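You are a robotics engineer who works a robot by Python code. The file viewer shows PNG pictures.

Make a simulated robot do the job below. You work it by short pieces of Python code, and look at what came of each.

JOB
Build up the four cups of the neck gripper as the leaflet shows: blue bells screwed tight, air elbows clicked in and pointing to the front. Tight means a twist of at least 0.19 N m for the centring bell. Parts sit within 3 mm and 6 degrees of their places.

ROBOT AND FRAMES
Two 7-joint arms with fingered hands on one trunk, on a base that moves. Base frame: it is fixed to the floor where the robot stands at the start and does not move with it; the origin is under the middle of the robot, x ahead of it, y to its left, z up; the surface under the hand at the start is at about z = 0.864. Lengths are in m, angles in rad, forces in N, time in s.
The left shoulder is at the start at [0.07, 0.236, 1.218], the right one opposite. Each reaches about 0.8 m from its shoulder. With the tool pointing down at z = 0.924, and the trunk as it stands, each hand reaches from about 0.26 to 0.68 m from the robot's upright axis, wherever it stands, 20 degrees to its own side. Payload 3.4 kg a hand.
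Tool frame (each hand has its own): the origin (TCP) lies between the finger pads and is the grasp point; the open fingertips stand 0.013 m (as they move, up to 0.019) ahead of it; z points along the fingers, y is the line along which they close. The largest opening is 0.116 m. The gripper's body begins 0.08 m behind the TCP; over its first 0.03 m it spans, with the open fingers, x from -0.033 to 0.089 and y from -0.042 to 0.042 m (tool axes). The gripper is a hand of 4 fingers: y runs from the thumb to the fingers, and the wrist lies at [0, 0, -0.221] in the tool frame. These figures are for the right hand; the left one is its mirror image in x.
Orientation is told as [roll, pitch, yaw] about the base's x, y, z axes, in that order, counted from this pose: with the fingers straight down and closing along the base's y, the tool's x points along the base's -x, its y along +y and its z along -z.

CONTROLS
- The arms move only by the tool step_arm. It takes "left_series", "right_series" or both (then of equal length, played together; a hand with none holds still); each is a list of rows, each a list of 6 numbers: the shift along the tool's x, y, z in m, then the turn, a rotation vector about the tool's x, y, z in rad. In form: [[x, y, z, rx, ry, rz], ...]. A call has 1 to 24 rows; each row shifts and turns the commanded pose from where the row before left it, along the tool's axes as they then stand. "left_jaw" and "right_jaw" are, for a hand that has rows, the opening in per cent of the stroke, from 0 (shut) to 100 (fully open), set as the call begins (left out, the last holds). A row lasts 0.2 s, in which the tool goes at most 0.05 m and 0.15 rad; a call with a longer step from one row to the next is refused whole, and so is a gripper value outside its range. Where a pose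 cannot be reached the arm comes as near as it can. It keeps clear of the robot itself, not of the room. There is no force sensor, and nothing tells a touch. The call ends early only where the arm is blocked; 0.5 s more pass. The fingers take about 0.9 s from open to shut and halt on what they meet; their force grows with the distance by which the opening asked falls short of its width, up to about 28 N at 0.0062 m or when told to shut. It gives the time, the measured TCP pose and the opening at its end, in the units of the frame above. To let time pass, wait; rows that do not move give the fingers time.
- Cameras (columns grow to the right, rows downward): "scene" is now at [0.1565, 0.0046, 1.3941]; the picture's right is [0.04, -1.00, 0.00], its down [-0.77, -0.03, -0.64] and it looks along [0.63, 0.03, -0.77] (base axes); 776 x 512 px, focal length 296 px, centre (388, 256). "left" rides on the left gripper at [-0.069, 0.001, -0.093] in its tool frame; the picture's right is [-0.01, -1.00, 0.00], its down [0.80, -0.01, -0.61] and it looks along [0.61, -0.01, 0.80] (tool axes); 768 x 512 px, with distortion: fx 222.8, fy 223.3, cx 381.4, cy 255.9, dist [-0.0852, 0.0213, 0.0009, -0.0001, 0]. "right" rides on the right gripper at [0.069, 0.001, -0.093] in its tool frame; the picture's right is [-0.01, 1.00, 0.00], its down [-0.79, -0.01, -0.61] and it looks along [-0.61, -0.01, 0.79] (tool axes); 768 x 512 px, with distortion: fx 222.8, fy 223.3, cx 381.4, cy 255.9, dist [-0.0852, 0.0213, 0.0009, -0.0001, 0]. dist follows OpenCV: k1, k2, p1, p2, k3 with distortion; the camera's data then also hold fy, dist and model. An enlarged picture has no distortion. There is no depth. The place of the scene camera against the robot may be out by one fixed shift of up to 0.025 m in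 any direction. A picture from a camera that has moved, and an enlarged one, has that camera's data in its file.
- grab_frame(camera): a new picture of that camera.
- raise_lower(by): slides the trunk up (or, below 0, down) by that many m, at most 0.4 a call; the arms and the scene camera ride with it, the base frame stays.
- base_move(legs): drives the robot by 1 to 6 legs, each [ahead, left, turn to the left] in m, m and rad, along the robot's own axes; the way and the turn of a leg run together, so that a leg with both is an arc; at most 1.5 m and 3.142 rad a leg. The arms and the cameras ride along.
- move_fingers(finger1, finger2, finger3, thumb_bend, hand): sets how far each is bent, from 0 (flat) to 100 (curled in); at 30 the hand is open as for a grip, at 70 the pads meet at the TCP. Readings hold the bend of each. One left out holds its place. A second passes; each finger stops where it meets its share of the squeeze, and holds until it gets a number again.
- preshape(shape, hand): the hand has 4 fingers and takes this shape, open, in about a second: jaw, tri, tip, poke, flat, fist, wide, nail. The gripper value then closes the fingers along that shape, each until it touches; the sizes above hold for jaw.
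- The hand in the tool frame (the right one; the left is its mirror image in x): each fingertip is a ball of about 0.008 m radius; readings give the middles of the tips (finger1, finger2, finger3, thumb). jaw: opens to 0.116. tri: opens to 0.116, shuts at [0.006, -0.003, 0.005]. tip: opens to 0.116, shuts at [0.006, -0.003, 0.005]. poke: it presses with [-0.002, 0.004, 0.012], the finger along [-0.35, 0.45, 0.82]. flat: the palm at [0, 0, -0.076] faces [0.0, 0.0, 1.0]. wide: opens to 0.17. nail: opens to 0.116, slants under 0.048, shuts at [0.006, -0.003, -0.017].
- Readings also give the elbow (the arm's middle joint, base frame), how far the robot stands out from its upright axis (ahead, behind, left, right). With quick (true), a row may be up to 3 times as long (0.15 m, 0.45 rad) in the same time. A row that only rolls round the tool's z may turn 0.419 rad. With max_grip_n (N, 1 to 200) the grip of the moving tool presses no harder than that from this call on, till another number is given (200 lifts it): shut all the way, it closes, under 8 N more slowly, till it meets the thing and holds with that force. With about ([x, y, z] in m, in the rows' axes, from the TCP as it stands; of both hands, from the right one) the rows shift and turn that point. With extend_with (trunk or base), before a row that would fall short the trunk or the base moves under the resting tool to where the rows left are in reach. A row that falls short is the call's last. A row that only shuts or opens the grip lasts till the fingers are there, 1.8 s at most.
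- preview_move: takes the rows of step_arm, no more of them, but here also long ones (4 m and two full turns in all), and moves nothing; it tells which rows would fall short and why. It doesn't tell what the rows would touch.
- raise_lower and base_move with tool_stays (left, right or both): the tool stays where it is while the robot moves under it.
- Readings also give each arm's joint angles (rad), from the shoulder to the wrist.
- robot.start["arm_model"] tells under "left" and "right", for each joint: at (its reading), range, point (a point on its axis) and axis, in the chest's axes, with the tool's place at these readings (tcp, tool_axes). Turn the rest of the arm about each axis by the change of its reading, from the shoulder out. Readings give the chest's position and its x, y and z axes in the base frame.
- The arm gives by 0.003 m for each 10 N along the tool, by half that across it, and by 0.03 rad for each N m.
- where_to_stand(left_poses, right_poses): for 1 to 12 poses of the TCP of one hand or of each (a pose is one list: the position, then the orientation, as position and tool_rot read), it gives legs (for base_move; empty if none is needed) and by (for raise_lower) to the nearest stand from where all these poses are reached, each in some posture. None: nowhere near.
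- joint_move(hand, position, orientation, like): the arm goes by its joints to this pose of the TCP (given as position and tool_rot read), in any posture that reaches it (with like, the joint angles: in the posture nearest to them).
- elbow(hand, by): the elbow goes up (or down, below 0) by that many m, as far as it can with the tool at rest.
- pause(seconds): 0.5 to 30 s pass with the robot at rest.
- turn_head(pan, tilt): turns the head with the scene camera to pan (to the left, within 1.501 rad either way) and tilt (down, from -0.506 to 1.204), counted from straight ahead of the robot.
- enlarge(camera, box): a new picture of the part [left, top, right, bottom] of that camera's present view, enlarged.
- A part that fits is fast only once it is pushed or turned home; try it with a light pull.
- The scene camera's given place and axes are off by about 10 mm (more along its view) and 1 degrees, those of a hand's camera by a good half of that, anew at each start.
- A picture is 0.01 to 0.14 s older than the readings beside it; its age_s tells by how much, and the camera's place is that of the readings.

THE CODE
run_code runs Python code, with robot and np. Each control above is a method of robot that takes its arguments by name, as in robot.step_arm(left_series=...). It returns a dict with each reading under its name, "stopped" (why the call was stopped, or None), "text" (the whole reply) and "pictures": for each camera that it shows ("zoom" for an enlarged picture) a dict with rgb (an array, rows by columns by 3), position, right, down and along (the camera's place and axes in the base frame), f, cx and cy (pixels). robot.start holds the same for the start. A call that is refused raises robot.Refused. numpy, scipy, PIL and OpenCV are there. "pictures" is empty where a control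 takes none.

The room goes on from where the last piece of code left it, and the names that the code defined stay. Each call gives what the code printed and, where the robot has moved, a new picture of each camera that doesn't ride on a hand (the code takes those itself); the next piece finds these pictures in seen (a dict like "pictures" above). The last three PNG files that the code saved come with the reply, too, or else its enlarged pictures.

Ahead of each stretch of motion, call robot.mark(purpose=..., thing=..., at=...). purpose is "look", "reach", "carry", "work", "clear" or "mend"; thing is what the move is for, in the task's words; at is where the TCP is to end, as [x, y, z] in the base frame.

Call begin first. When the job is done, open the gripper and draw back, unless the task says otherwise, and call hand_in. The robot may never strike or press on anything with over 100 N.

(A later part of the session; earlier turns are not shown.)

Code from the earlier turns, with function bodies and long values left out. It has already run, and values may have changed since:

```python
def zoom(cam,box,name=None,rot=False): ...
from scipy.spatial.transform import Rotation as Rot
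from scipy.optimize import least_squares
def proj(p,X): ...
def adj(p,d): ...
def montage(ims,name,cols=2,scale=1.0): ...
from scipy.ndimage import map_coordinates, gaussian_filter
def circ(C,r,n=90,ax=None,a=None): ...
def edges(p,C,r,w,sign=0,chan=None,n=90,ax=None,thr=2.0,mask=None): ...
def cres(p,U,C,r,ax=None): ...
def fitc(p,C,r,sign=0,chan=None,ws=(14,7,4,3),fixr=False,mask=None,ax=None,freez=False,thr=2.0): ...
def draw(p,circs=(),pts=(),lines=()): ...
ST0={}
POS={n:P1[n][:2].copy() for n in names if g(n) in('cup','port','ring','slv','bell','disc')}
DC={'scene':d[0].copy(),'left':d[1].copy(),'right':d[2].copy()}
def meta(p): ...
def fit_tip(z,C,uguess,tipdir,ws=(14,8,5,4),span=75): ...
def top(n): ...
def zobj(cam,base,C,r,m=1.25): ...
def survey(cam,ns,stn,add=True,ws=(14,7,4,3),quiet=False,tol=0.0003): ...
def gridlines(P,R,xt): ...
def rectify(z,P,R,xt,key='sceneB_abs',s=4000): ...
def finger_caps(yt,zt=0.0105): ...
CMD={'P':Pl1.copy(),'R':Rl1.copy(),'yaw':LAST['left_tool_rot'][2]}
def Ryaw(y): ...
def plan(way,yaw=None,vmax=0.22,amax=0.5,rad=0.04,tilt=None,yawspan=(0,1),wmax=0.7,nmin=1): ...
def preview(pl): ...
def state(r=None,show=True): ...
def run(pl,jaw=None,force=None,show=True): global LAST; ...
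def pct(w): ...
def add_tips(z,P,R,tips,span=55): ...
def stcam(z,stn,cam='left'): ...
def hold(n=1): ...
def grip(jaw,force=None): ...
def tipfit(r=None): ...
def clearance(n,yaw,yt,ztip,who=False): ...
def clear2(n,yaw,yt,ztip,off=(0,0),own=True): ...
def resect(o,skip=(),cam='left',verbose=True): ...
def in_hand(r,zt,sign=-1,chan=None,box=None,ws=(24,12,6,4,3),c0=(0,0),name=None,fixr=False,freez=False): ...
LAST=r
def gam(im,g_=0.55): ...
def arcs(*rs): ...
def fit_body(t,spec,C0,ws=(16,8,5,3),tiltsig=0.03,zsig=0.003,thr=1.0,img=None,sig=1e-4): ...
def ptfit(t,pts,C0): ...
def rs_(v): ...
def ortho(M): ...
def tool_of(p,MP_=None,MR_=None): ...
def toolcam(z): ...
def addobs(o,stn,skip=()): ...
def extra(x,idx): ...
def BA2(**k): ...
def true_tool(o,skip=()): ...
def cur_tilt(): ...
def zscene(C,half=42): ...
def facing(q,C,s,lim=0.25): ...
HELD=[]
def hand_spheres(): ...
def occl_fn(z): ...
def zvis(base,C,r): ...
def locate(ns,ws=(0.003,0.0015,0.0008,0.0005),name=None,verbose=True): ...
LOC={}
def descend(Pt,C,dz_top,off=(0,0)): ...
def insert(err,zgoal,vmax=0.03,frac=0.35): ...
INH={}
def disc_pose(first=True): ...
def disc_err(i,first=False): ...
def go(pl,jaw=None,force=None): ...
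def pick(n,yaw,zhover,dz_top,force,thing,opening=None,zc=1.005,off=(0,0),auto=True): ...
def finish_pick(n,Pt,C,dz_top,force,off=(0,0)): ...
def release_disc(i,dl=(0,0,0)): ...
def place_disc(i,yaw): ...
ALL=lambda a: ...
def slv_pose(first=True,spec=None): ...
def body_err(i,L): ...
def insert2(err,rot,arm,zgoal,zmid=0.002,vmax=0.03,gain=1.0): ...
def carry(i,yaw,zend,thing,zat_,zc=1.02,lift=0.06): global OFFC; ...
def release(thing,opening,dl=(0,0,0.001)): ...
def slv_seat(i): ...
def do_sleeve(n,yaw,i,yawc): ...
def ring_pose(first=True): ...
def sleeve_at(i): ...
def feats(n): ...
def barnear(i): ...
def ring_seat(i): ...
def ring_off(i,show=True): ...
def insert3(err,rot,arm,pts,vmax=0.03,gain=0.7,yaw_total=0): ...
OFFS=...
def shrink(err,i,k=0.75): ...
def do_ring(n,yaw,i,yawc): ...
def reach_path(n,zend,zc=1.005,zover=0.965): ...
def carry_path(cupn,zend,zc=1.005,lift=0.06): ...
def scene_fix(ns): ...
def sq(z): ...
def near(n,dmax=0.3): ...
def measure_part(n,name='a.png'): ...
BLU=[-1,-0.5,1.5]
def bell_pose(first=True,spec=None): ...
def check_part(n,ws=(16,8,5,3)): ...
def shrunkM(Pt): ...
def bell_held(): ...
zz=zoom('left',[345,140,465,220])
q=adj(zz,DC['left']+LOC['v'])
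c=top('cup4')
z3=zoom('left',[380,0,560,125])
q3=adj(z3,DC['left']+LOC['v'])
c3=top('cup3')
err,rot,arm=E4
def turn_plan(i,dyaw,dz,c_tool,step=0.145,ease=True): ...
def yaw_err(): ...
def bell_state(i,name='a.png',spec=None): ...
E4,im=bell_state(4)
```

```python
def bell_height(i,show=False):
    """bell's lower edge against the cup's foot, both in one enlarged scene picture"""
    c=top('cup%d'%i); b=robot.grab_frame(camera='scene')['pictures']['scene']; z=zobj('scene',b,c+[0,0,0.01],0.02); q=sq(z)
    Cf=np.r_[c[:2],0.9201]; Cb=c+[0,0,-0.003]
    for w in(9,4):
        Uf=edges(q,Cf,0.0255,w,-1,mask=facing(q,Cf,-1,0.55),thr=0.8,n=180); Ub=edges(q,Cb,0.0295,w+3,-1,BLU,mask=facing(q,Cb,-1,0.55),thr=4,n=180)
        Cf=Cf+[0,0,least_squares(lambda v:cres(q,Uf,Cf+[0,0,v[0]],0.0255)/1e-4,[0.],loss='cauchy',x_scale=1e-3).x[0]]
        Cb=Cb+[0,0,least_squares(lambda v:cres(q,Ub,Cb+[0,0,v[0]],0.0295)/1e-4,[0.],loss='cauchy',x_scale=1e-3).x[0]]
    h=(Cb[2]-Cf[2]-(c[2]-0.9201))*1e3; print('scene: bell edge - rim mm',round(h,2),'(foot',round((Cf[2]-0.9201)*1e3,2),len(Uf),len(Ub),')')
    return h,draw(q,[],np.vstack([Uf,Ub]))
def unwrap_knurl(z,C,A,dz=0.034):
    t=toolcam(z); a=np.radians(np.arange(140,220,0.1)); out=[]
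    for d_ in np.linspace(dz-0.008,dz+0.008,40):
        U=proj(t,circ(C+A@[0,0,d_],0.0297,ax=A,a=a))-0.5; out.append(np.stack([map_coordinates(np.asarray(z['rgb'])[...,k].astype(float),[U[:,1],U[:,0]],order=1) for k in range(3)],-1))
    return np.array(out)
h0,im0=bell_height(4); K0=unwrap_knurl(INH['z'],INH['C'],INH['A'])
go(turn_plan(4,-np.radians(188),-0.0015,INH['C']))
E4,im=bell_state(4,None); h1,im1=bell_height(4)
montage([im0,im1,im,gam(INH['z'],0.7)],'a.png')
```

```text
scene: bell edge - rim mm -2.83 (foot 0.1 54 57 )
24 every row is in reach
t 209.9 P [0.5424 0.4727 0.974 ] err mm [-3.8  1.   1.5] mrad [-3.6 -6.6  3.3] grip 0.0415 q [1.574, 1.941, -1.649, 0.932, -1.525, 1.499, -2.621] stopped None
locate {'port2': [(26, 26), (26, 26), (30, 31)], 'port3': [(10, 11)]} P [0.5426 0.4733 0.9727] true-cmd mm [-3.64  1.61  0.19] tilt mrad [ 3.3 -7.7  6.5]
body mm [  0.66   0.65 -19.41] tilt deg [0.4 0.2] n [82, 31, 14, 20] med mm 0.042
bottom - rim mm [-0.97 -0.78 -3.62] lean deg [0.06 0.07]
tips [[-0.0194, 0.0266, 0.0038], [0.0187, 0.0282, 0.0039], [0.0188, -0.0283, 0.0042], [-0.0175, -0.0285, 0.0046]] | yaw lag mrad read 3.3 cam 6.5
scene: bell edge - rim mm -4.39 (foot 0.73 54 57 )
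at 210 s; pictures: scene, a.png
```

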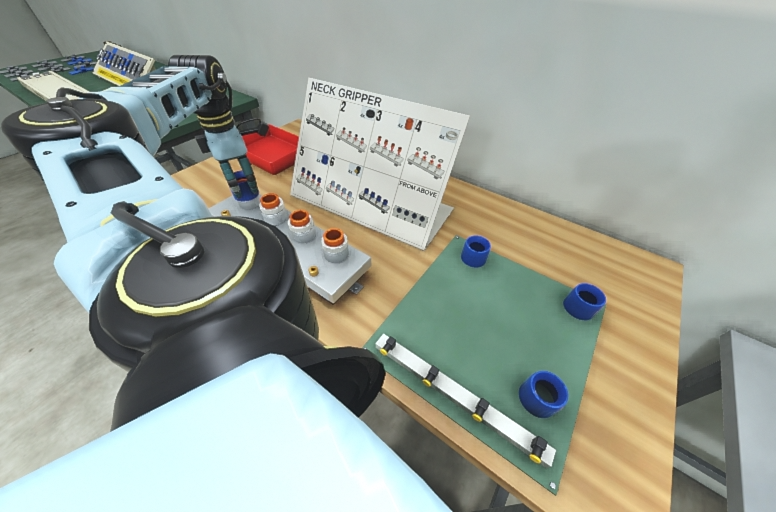

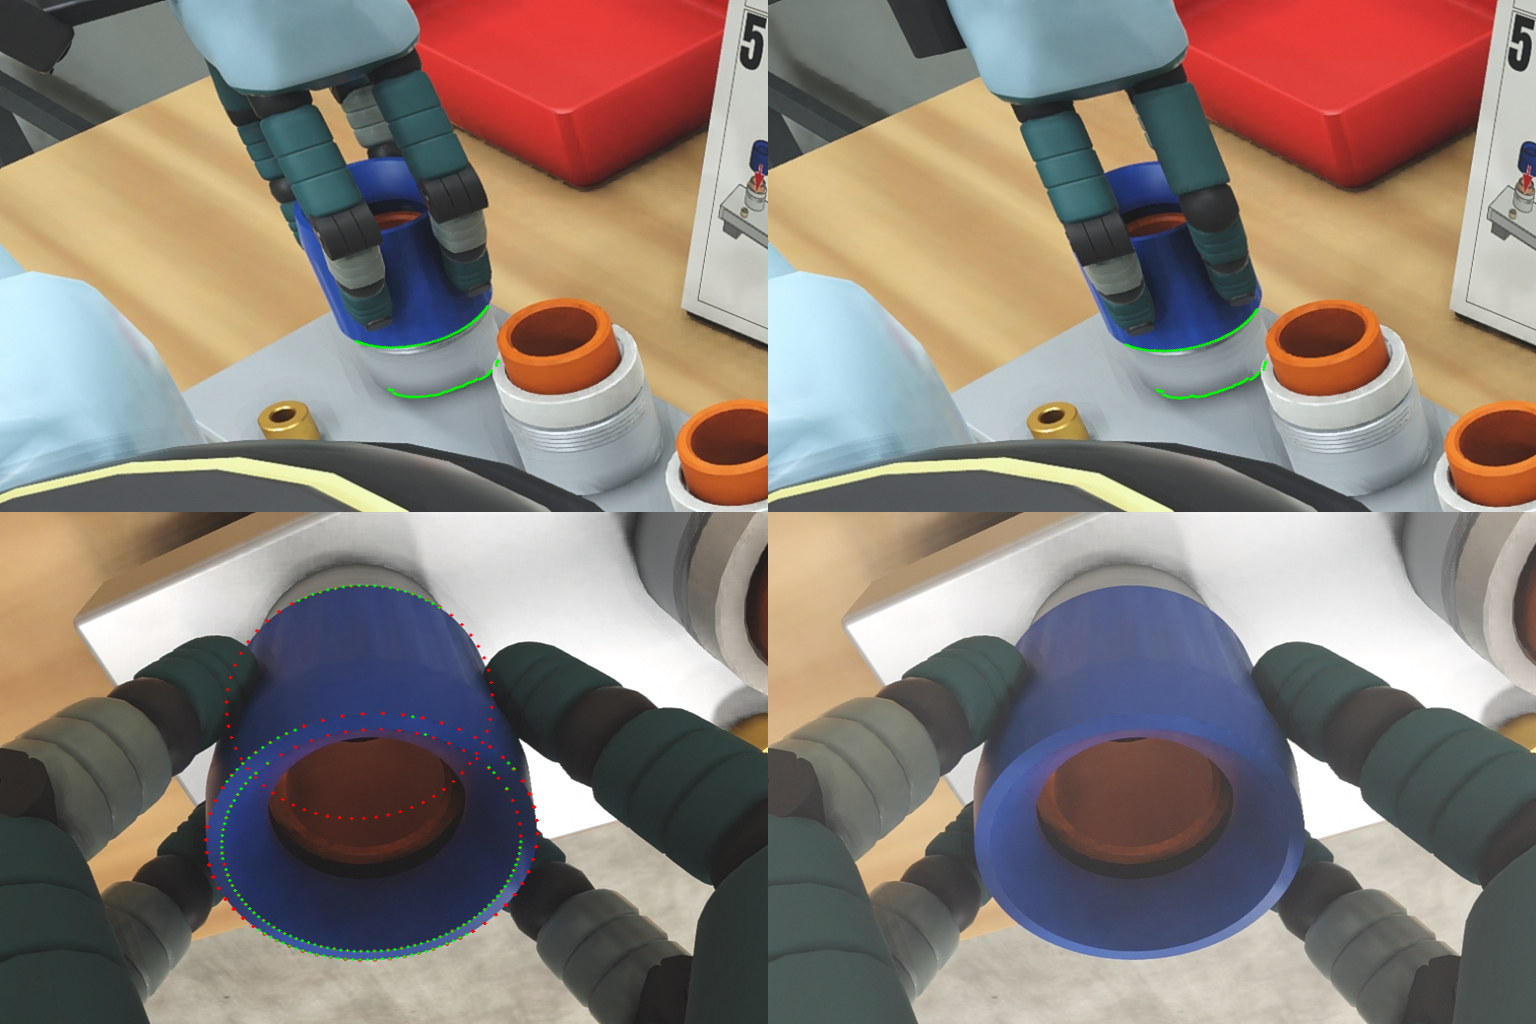

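```python
def roll_plan(dyaw,step=0.36):
    y0=CMD['yaw']; Rt_=Rot.from_rotvec(cur_tilt()).as_matrix(); n=int(np.ceil(abs(dyaw)/step+1.0)); w=np.ones(n)
    if n>2: w[0]=w[-1]=0.5
    return [(CMD['P'].copy(),Rt_@Ryaw(y0+dyaw*u),y0+dyaw*u) for u in np.cumsum(w)/w.sum()]
def run_roll(dyaw,jaw=None,force=None,step=0.36):
    global LAST
    pl=roll_plan(dyaw,step); ys=np.diff([CMD['yaw']]+[p[2] for p in pl]); kw={}
    if jaw is not None: kw['left_jaw']=float(jaw)
    if force is not None: kw['max_grip_n']=force
    LAST=robot.step_arm(left_series=[[0,0,0,0,0,float(-a)] for a in ys],**kw); CMD['P'],CMD['R'],CMD['yaw']=pl[-1]
    if LAST['stopped']: print('STOPPED',LAST['text'])
    return state()
q7a=LAST['left_joint angles'][6]; ya=yaw_err()
grip(pct(0.059)); print('yaw lag before/after opening',ya,yaw_err(),q7a,LAST['left_joint angles'][6],LAST['left_fingertips'])
h2,im2=bell_height(4)
run_roll(np.radians(300))
h3,im3=bell_height(4); HELD[:]=bell_held()
E4,im=bell_state(4,None)
montage([im2,im3,im],'a.png')
```

```text
t 211.0 P [0.5435 0.4704 0.9706] err mm [-2.7 -1.3 -1.9] mrad [-3.7 -6.6  1.3] grip 0.0595 q [1.576, 1.946, -1.656, 0.941, -1.522, 1.494, -2.62] stopped None
yaw lag before/after opening 3.324719767520125 1.3247291565163064 -2.621 -2.62 [[-0.0191, 0.0377, 0.0049], [0.0185, 0.0378, 0.0049], [0.0191, -0.0378, 0.0048], [-0.0188, -0.0372, 0.0054]]
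scene: bell edge - rim mm -4.43 (foot 0.7 55 49 )
t 214.9 P [0.5442 0.4714 0.9707] err mm [-2.  -0.3 -1.8] mrad [-1.7  5.9  0.6] grip 0.0594 q [1.658, 1.934, -1.702, 0.922, -1.573, 1.51, 2.615] stopped None
scene: bell edge - rim mm -4.38 (foot 0.57 53 55 )
locate {'port3': [(24, 24), (26, 26), (60, 60)]} P [0.5437 0.4744 0.9702] true-cmd mm [-2.56  2.69 -2.25] tilt mrad [6.6 3.8 1.2]
body mm [  0.5   -0.97 -21.86] tilt deg [-0.2 -0.4] n [104, 31, 26, 20] med mm 0.039
bottom - rim mm [-0.39 -0.21 -3.61] lean deg [0.03 0.02]
tips [[-0.0191, 0.0377, 0.0049], [0.0185, 0.0378, 0.0049], [0.0191, -0.0378, 0.0048], [-0.0188, -0.0372, 0.0054]] | yaw lag mrad read 0.6 cam 1.3
at 215 s; pictures: scene, a.png
```

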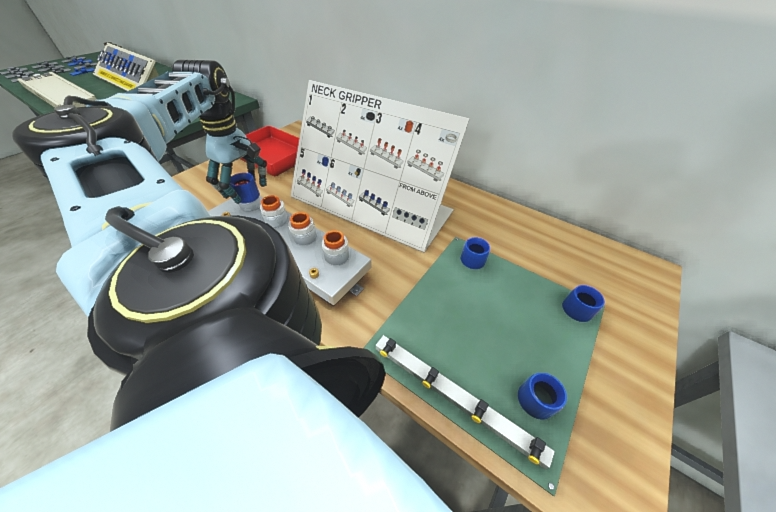

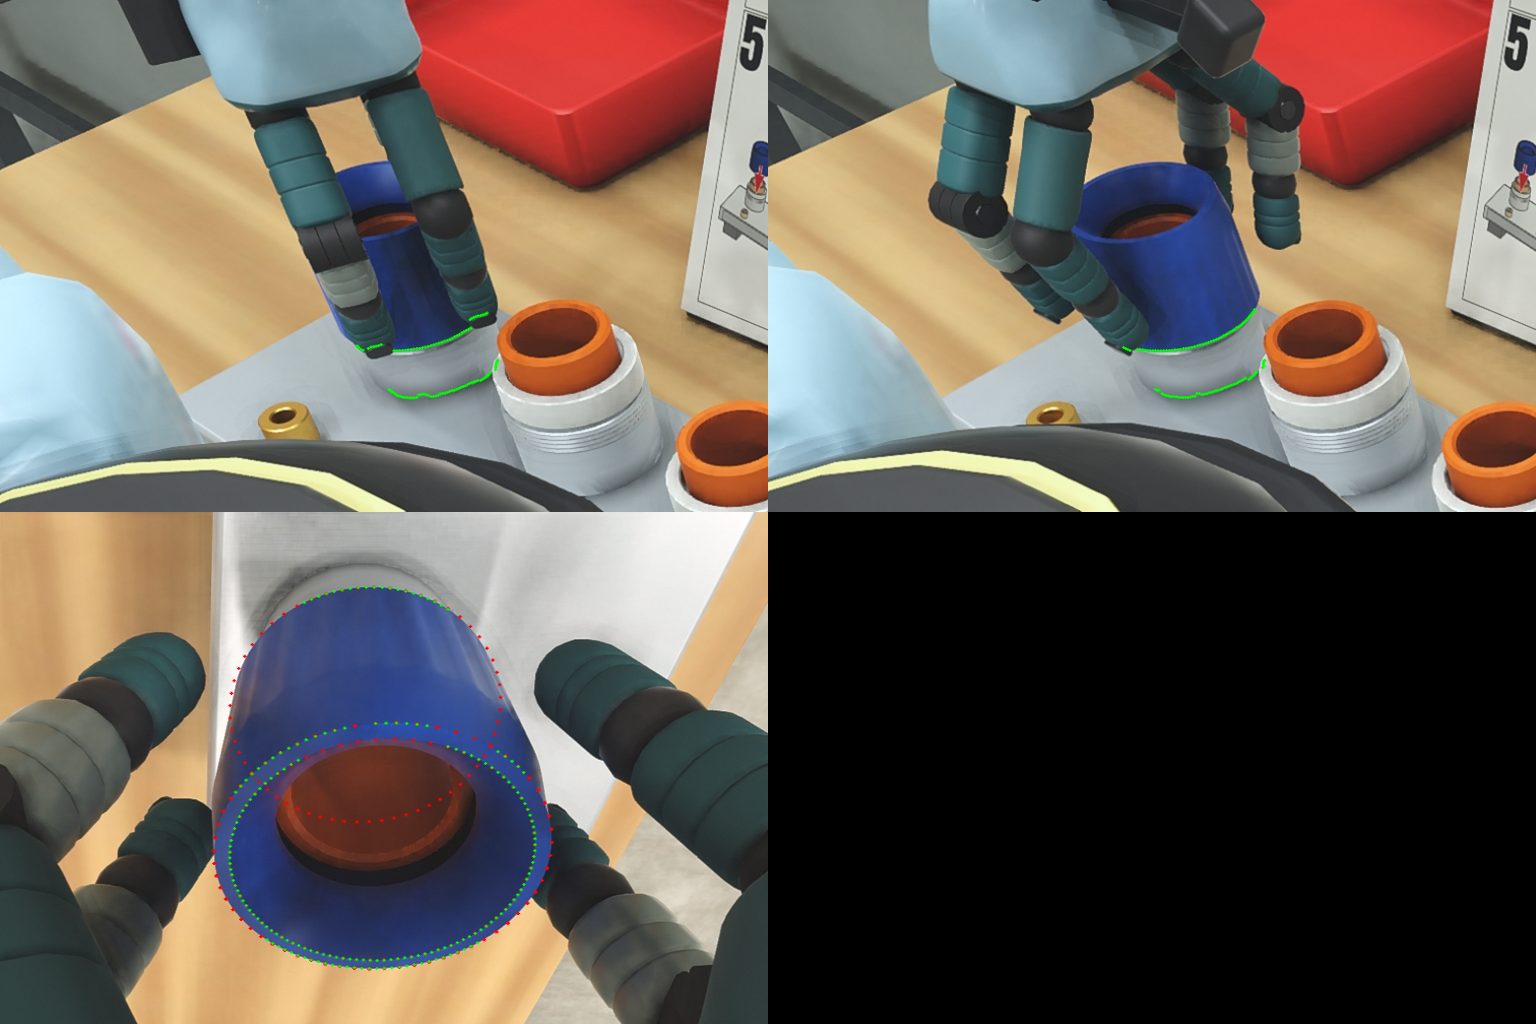

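```python
grip(0,10); print(LAST['left_fingertips'],yaw_err()); bell_pose(False); Ka=unwrap_knurl(INH['z'],INH['C'],INH['A'])
go(turn_plan(4,-np.radians(115),-0.001,INH['C']))
E4,im=bell_state(4,None); h4,im4=bell_height(4); Kb=unwrap_knurl(INH['z'],INH['C'],INH['A'])
def kimg(*Ks):
    out=[]
    for K in Ks:
        l=K.mean((0,2)); l=l-gaussian_filter(l,40); out.append(np.tile(np.clip(128+l*25,0,255)[None,:768,None],(512//len(Ks),1,3)))
    M=np.zeros((512,768,3)); V=np.vstack(out); M[:len(V)]=V; return M
montage([im,im4,kimg(Ka,Kb)],'a.png')
```

```text
t 216.3 P [0.5438 0.4714 0.9703] err mm [-2.4 -0.3 -2.2] mrad [-1.7  6.9 -0.4] grip 0.0412 q [1.658, 1.936, -1.703, 0.923, -1.573, 1.508, 2.611] stopped None
[[-0.0183, 0.0275, 0.0048], [0.0192, 0.0279, 0.0033], [0.0188, -0.0293, 0.0051], [-0.019, -0.0279, 0.004]] -0.429398562341884
body mm [  0.49  -0.51 -22.29] tilt deg [-0.1 -0.4] n [104, 31, 27, 20] med mm 0.039
15 every row is in reach
t 219.9 P [0.5428 0.4722 0.9687] err mm [-1.9  0.7 -2.8] mrad [-1.5  0.8  2.5] grip 0.0412 q [1.637, 1.951, -1.682, 0.946, -1.564, 1.508, 0.613] stopped None
locate {'port2': [(25, 25), (25, 25), (46, 46)], 'port3': [(26, 26), (26, 26), (58, 58)], 'port4': [(25, 25), (14, 25), (60, 60)]} P [0.5425 0.4746 0.97  ] true-cmd mm [-2.24  3.12 -1.44] tilt mrad [ 5.2 -0.8  3.1]
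body mm [  0.4   -0.72 -22.4 ] tilt deg [-0.3 -0. ] n [77, 31, 11, 20] med mm 0.042
bottom - rim mm [-0.13  0.27 -3.25] lean deg [-0.04 -0.08]
tips [[-0.0183, 0.0275, 0.0048], [0.0192, 0.0279, 0.0033], [0.0188, -0.0293, 0.0051], [-0.019, -0.0279, 0.004]] | yaw lag mrad read 2.5 cam 3.1
scene: bell edge - rim mm -4.68 (foot 0.34 54 57 )
at 220 s; pictures: scene, a.png
```

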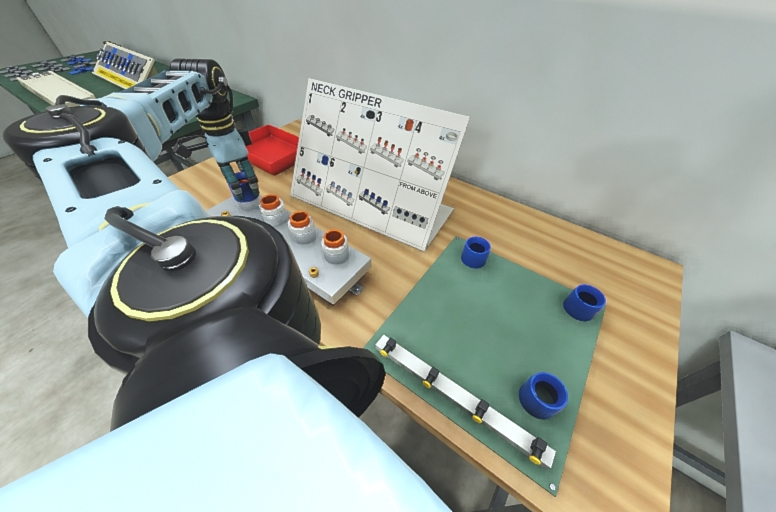

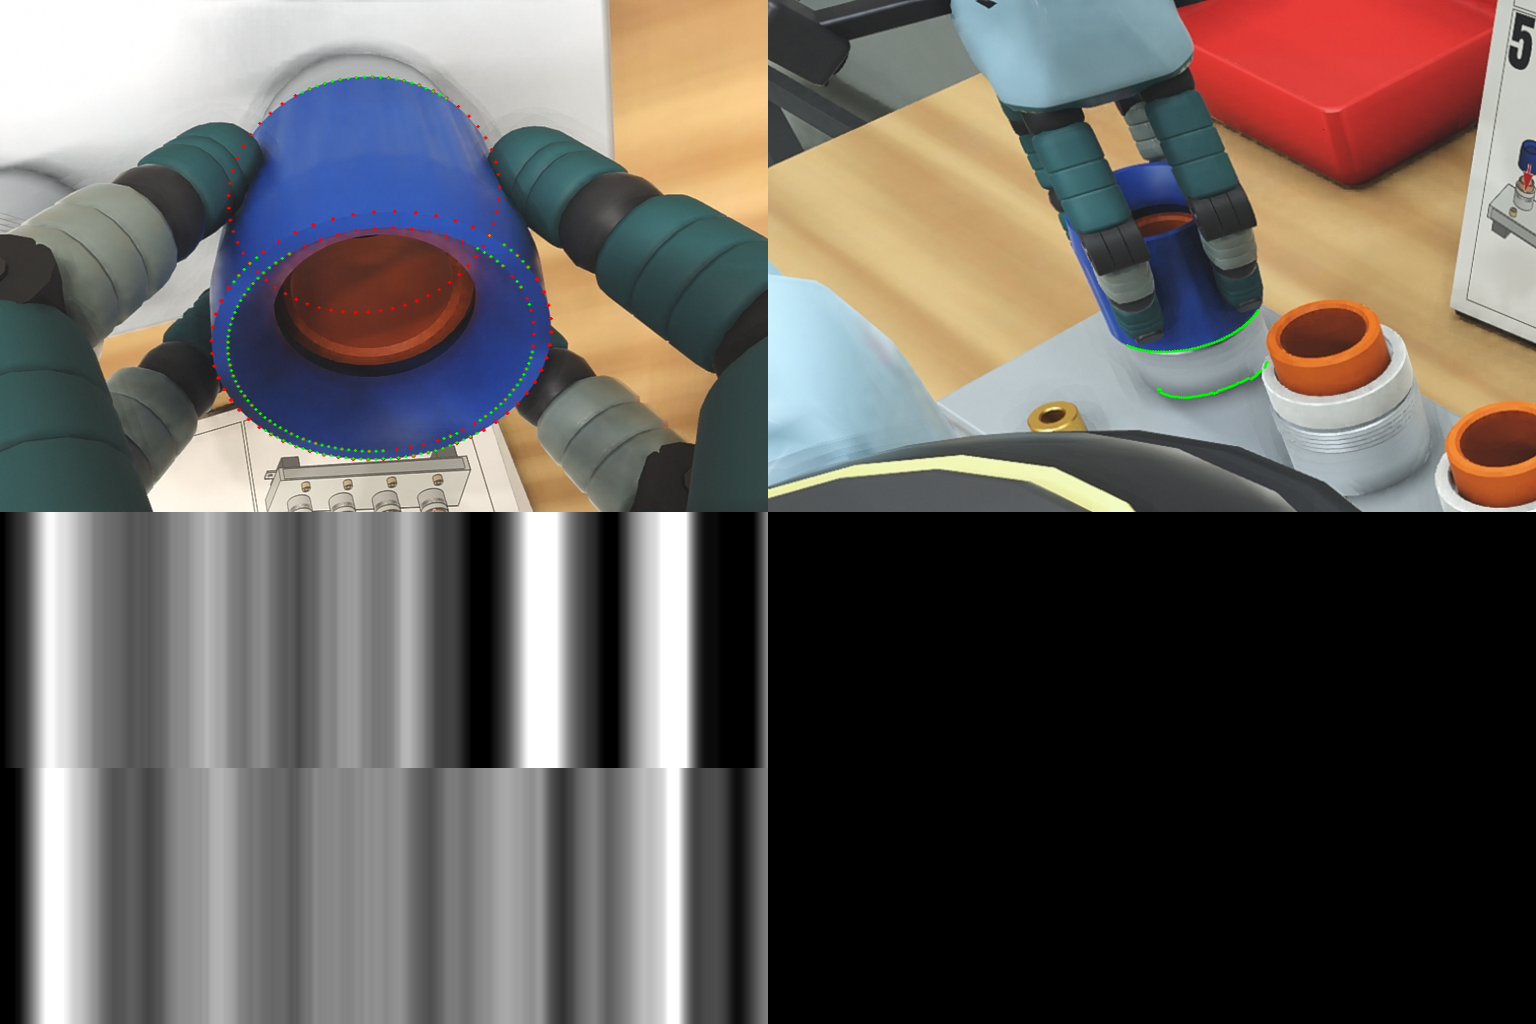

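```python
go(turn_plan(4,-np.radians(188),-0.001,INH['C']))
E4,im=bell_state(4,None); h5,im5=bell_height(4); Kc=unwrap_knurl(INH['z'],INH['C'],INH['A'])
montage([im,im5],'a.png')
```

```text
24 every row is in reach
t 225.9 P [0.5435 0.472  0.9691] err mm [-2.5 -0.3 -1.4] mrad [-6.7 -3.2  2.7] grip 0.0413 q [1.639, 1.946, -1.689, 0.935, -1.557, 1.501, -2.672] stopped None
locate {'port2': [(6, 10), (2, 4), (5, 7)], 'port3': [(4, 7), (14, 14), (15, 15)]} P [0.5441 0.477  0.9691] true-cmd mm [-1.92  4.73 -1.39] tilt mrad [-10.7   0.7  16. ]
body mm [  0.31   0.06 -22.23] tilt deg [0.3 0.1] n [81, 31, 26, 20] med mm 0.036
bottom - rim mm [ 0.53  1.96 -4.38] lean deg [ 0.81 -0.27]
tips [[-0.0183, 0.0266, 0.0036], [0.0192, 0.0279, 0.0033], [0.0191, -0.0279, 0.0033], [-0.019, -0.0279, 0.004]] | yaw lag mrad read 2.7 cam 16.0
scene: bell edge - rim mm -5.93 (foot 0.48 52 57 )
at 226 s; pictures: scene, a.png
```

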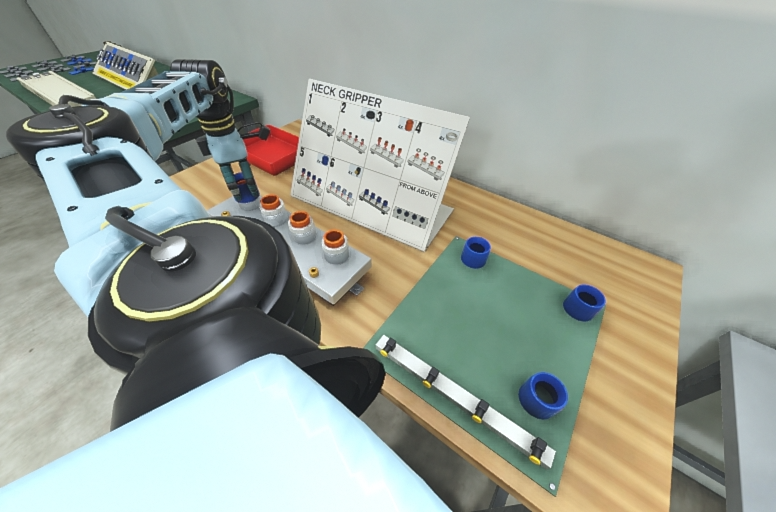

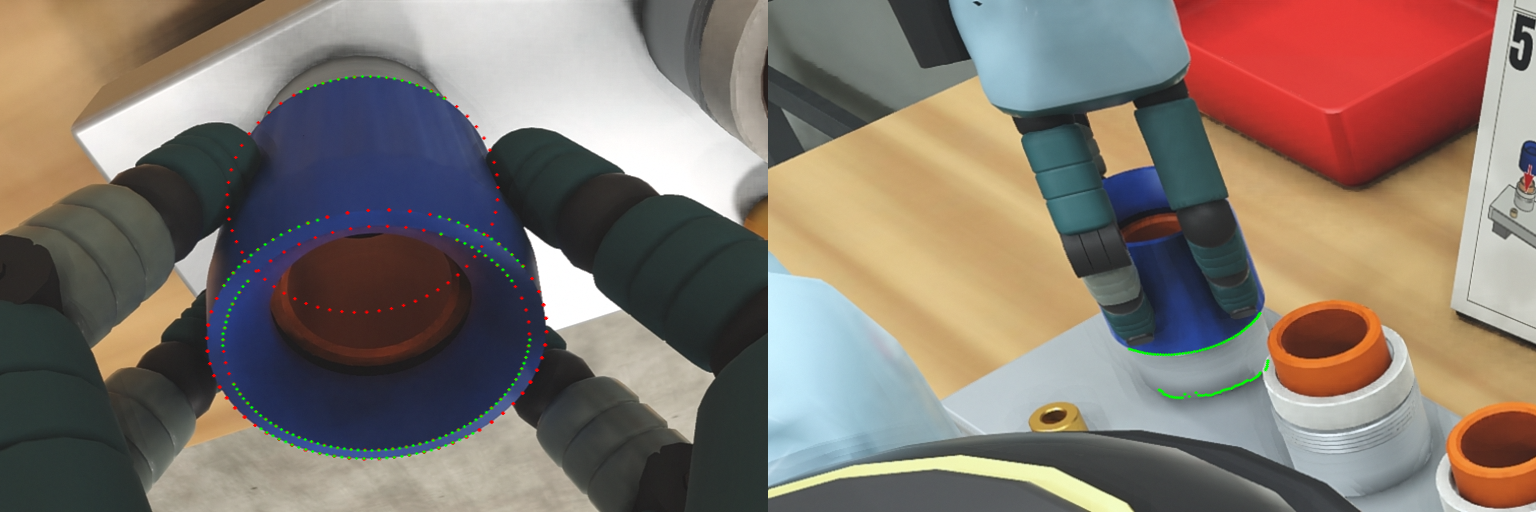

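```python
def regrip(back,force=10,dz=0.0):
    grip(pct(0.059)); run_roll(np.radians(back))
    run([(CMD['P']+[0,0,dz],CMD['R'].copy(),CMD['yaw'])],jaw=0,force=force); print('tips',LAST['left_fingertips'],'lag',round(yaw_err(),1))
regrip(305,dz=-0.0003); bell_pose(False); ims=[]
t_ref=np.array(LAST['left_fingertips']); lag0=yaw_err()
run_roll(-np.radians(112),step=0.3)
E4,im=bell_state(4,None); h6,im6=bell_height(4)
montage([im,im6],'a.png')
```

```text
t 227.7 P [0.542  0.4727 0.969 ] err mm [-4.   0.4 -1.5] mrad [-0.9 -5.1  3.7] grip 0.0591 q [1.639, 1.948, -1.688, 0.941, -1.559, 1.501, -2.67] stopped None
t 231.5 P [0.5428 0.4711 0.9704] err mm [-3.2 -1.2 -0.1] mrad [ 0.3 -2.7  4.6] grip 0.0591 q [1.618, 1.943, -1.681, 0.935, -1.55, 1.497, 2.655] stopped None
t 232.8 P [0.5426 0.4715 0.9681] err mm [-3.4 -0.8 -2.1] mrad [-1.4  3.1  4.6] grip 0.0417 q [1.616, 1.943, -1.682, 0.937, -1.55, 1.499, 2.655] stopped None
tips [[-0.0192, 0.0285, 0.0052], [0.0188, 0.0293, 0.0048], [0.0197, -0.0289, 0.0042], [-0.0191, -0.0281, 0.004]] lag 4.6
body mm [  0.99   0.3  -21.74] tilt deg [ 0.1 -0.5] n [102, 30, 27, 20] med mm 0.042
t 235.0 P [0.5423 0.4728 0.9686] err mm [-3.7  0.5 -1.6] mrad [-1.4  1.4  5.2] grip 0.0415 q [1.663, 1.943, -1.712, 0.93, -1.571, 1.501, 0.7] stopped None
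locate {'port2': [(25, 25), (25, 25), (46, 46)], 'port3': [(25, 25), (25, 25), (60, 60)], 'port4': [(26, 26), (20, 26), (60, 60)]} P [0.5424 0.4754 0.9692] true-cmd mm [-3.59  3.1  -0.93] tilt mrad [ 5.5 -2.3  7.5]
body mm [  0.61   0.1  -21.64] tilt deg [-0.3 -0. ] n [60, 31, 7, 20] med mm 0.041
bottom - rim mm [-0.16  0.2  -4.82] lean deg [-0.03  0.02]
tips [[-0.0192, 0.0285, 0.0052], [0.0188, 0.0293, 0.0048], [0.0197, -0.0289, 0.0042], [-0.0191, -0.0281, 0.004]] | yaw lag mrad read 5.2 cam 7.5
scene: bell edge - rim mm -5.95 (foot -0.19 54 57 )
at 235 s; pictures: scene, a.png
```

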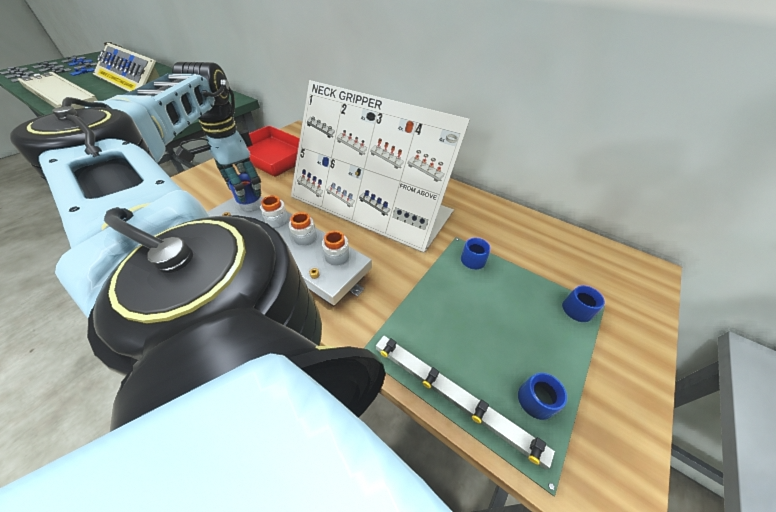

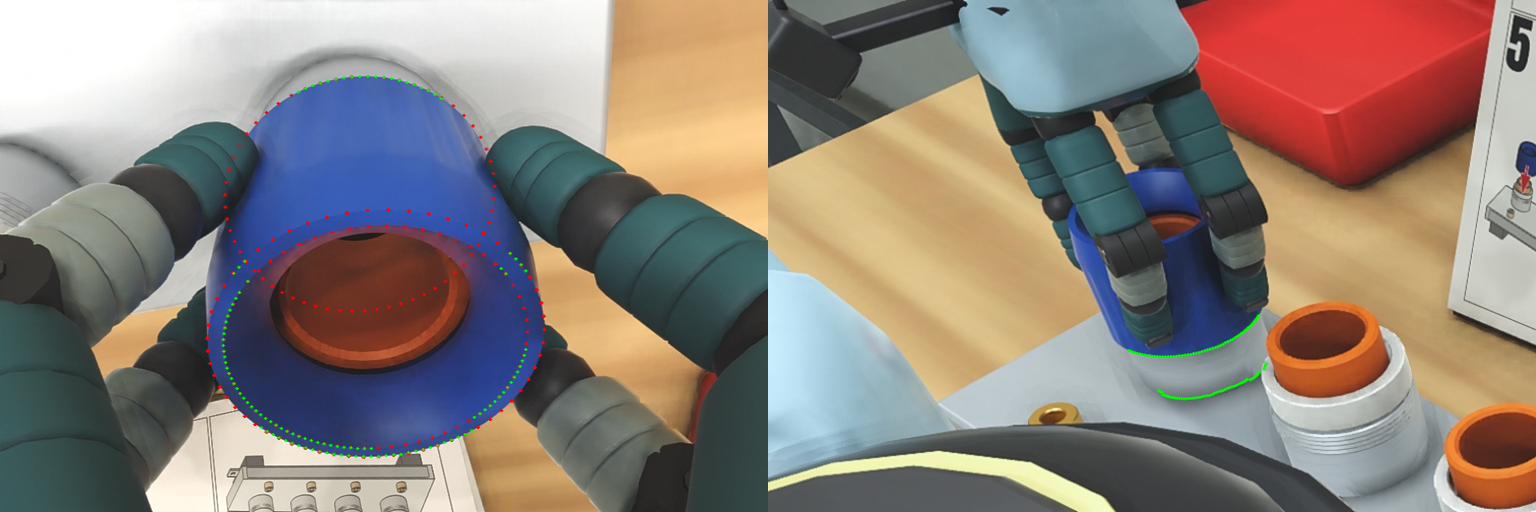

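```python
run_roll(-np.radians(100),step=0.3)
E4,im=bell_state(4,None); h7,im7=bell_height(4)
montage([im,im7],'a.png')
```

```text
t 237.4 P [0.5442 0.4731 0.9684] err mm [-1.8  0.8 -1.8] mrad [-4.4  3.7  3.6] grip 0.0415 q [1.676, 1.939, -1.712, 0.925, -1.578, 1.506, -1.052] stopped None
locate {'port2': [(24, 25), (20, 25), (32, 32)], 'port3': [(25, 25), (6, 6), (33, 33)]} P [0.5432 0.4746 0.9676] true-cmd mm [-2.8   2.35 -2.59] tilt mrad [ 2.5 -0.5  3.5]
body mm [  0.57   0.47 -21.65] tilt deg [0.1 0.2] n [89, 31, 29, 20] med mm 0.033
bottom - rim mm [-0.52 -0.62 -6.46] lean deg [0.06 0.08]
tips [[-0.0192, 0.0285, 0.0052], [0.0188, 0.0293, 0.0048], [0.0186, -0.0284, 0.0048], [-0.0191, -0.0281, 0.004]] | yaw lag mrad read 3.6 cam 3.5
scene: bell edge - rim mm -6.9 (foot 0.28 52 57 )
at 237 s; pictures: scene, a.png
```

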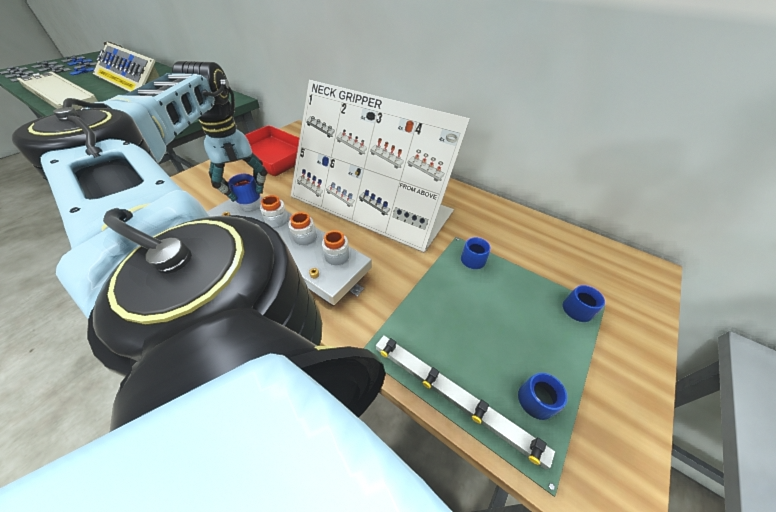

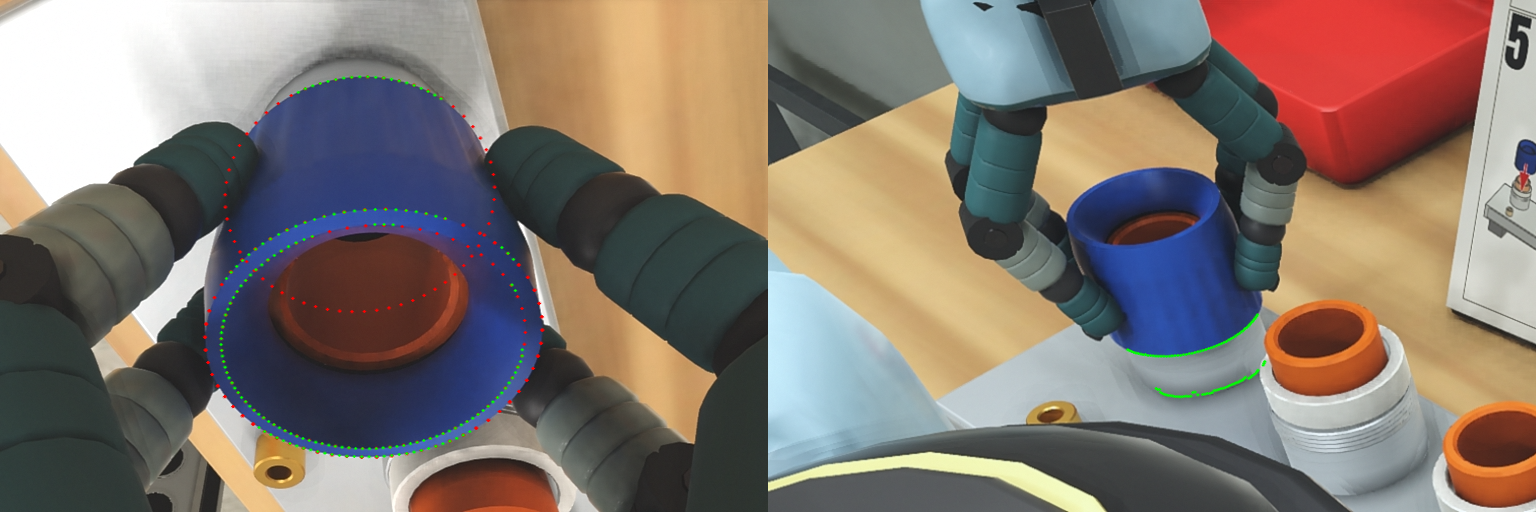

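```python
run_roll(-np.radians(98),step=0.3)
E4,im=bell_state(4,None); h8,im8=bell_height(4)
montage([im,im8],'a.png')
```

```text
t 239.4 P [0.5431 0.4713 0.9695] err mm [-2.9 -1.  -0.7] mrad [-3.3 -1.   3. ] grip 0.0415 q [1.637, 1.941, -1.688, 0.932, -1.559, 1.504, -2.759] stopped None
locate {'port2': [(25, 25), (25, 25), (32, 32)], 'port3': [(16, 16), (25, 25), (60, 60)]} P [0.5429 0.4744 0.9672] true-cmd mm [-3.17  2.17 -3.01] tilt mrad [ 0.5 -0.1  8.7]
body mm [  0.78   0.31 -21.39] tilt deg [ 0.3 -0.1] n [83, 31, 34, 20] med mm 0.037
bottom - rim mm [-0.81  0.07 -7.14] lean deg [ 0.26 -0.06]
tips [[-0.0191, 0.0261, 0.0045], [0.0188, 0.0293, 0.0048], [0.0185, -0.0297, 0.0058], [-0.0191, -0.0281, 0.004]] | yaw lag mrad read 3.0 cam 8.7
scene: bell edge - rim mm -7.26 (foot 0.24 53 57 )
at 239 s; pictures: scene, a.png
```

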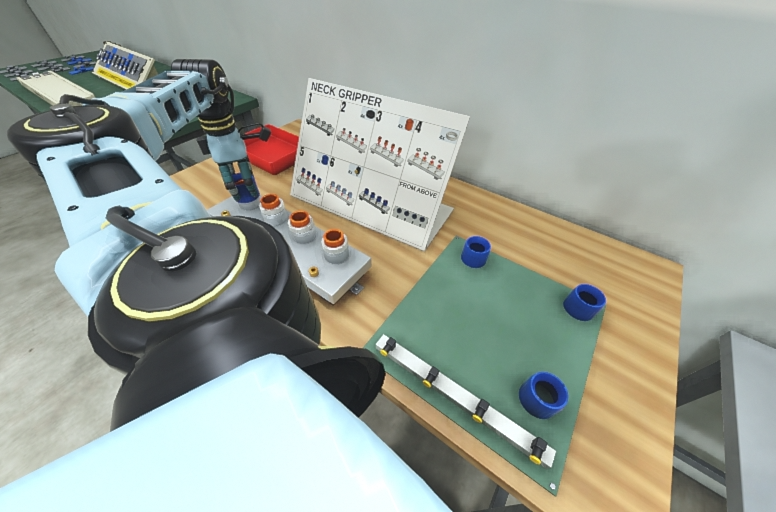

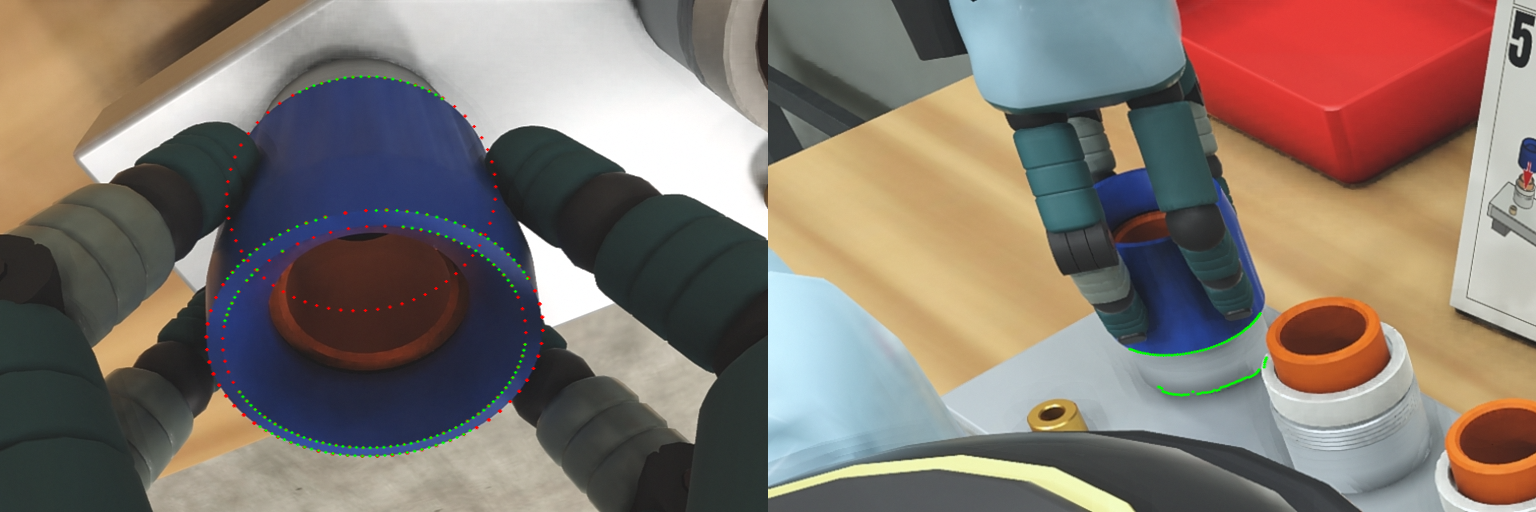

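```python
regrip(310,dz=-0.001); bell_pose(False)
run_roll(-np.radians(112),step=0.3)
E4,im=bell_state(4,None); h9,im9=bell_height(4)
montage([im,im9],'a.png')
```

```text
t 240.5 P [0.5427 0.4727 0.9702] err mm [-3.3  0.4  0. ] mrad [-3.3 -1.   3. ] grip 0.059 q [1.637, 1.939, -1.682, 0.927, -1.56, 1.51, -2.763] stopped None
t 244.6 P [0.5422 0.4723 0.97  ] err mm [-3.8  0.  -0.2] mrad [-6.  -0.5  2.6] grip 0.059 q [1.613, 1.939, -1.676, 0.925, -1.543, 1.504, 2.648] stopped None
t 245.8 P [0.5438 0.4726 0.9683] err mm [-2.2  0.3 -0.9] mrad [-6.4  2.5  0.6] grip 0.0416 q [1.614, 1.936, -1.681, 0.92, -1.539, 1.501, 2.644] stopped None
tips [[-0.0193, 0.0292, 0.0046], [0.0193, 0.0277, 0.0048], [0.0189, -0.0298, 0.0062], [-0.018, -0.0287, 0.004]] lag 0.6
body mm [  0.22  -0.13 -20.91] tilt deg [ 0.1 -0.1] n [104, 31, 29, 20] med mm 0.039
t 248.1 P [0.5431 0.4725 0.9684] err mm [-2.9  0.2 -0.8] mrad [-6.2  2.7  3.2] grip 0.0411 q [1.614, 1.936, -1.682, 0.922, -1.541, 1.501, 0.693] stopped None
locate {'port2': [(25, 25), (25, 25), (46, 46)], 'port3': [(26, 26), (26, 26), (60, 60)], 'port4': [(25, 25), (18, 25), (60, 60)]} P [0.5429 0.4751 0.9682] true-cmd mm [-3.11  2.88 -0.95] tilt mrad [ 1.9 -3.2  6.3]
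body mm [  0.07   0.03 -20.86] tilt deg [-0.2 -0. ] n [65, 31, 7, 20] med mm 0.047
bottom - rim mm [-0.14  0.15 -6.61] lean deg [0.1 0.1]
tips [[-0.0193, 0.0292, 0.0046], [0.0193, 0.0277, 0.0048], [0.019, -0.0287, 0.0059], [-0.0186, -0.0283, 0.0038]] | yaw lag mrad read 3.2 cam 6.3
scene: bell edge - rim mm -7.67 (foot -0.07 55 57 )
at 248 s; pictures: scene, a.png
```

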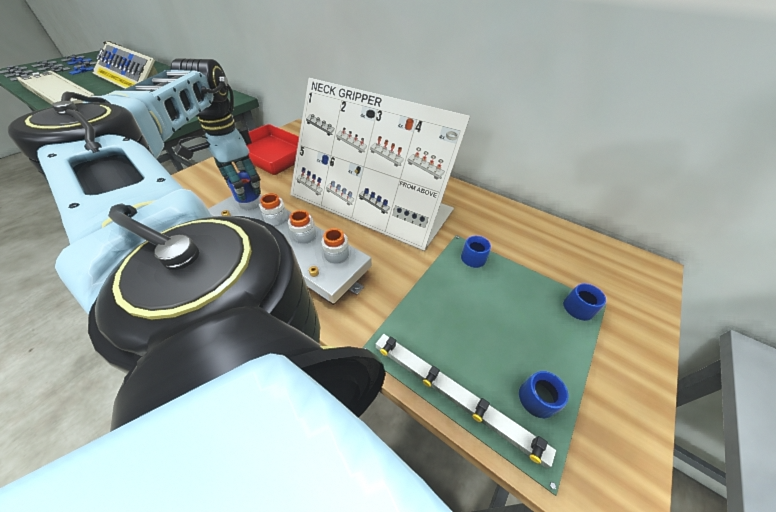

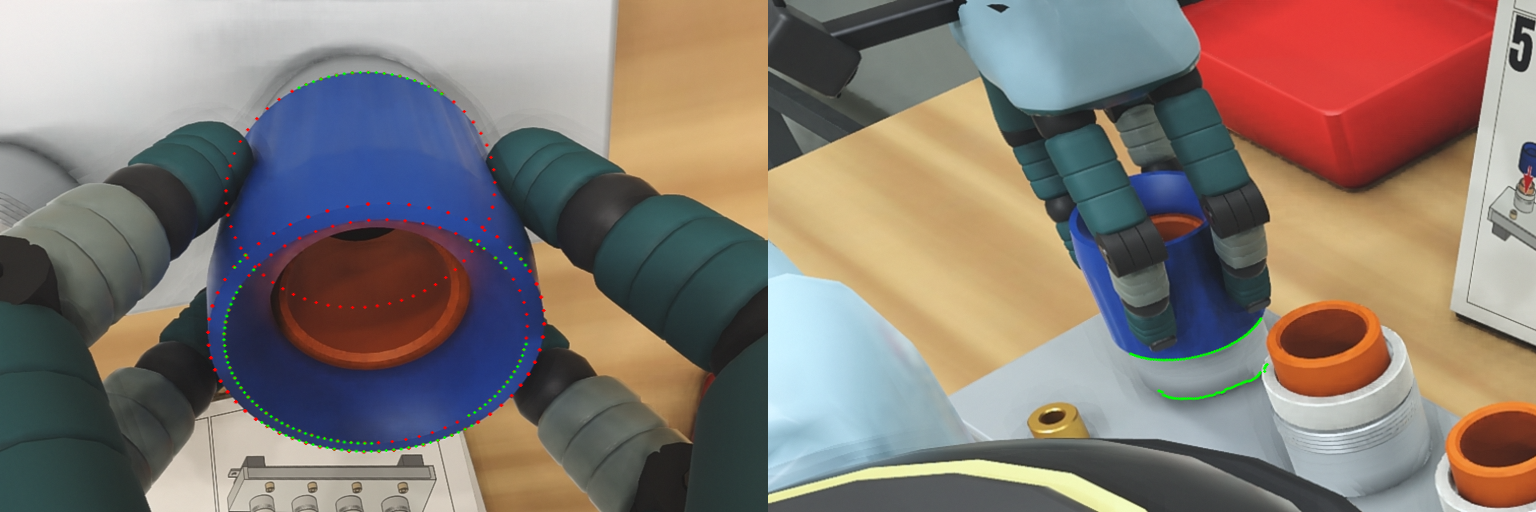

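```python
run_roll(-np.radians(100),step=0.3)
E4,im=bell_state(4,None); h10,im10=bell_height(4)
montage([im,im10],'a.png')
```

```text
t 250.1 P [0.544  0.4753 0.9674] err mm [-2.   3.  -1.8] mrad [-2.4 -1.6 36.5] grip 0.0386 q [1.606, 1.936, -1.686, 0.92, -1.534, 1.489, -1.021] stopped None
locate {'port2': [(25, 25), (23, 25), (31, 31)], 'port3': [(26, 26), (12, 13), (33, 33)]} P [0.5431 0.4769 0.9675] true-cmd mm [-2.89  4.65 -1.67] tilt mrad [ 3.1 -1.9 39.4]
body mm [  2.44  -0.59 -20.4 ] tilt deg [0.1 0.2] n [100, 31, 34, 20] med mm 0.035
bottom - rim mm [-0.36 -0.5  -7.8 ] lean deg [0.07 0.08]
tips [[-0.0188, 0.0258, 0.0039], [0.0198, 0.0281, 0.004], [0.0191, -0.0309, 0.0042], [-0.0214, -0.024, 0.0036]] | yaw lag mrad read 36.5 cam 39.4
scene: bell edge - rim mm -8.69 (foot 0.63 53 57 )
at 250 s; pictures: scene, a.png
```

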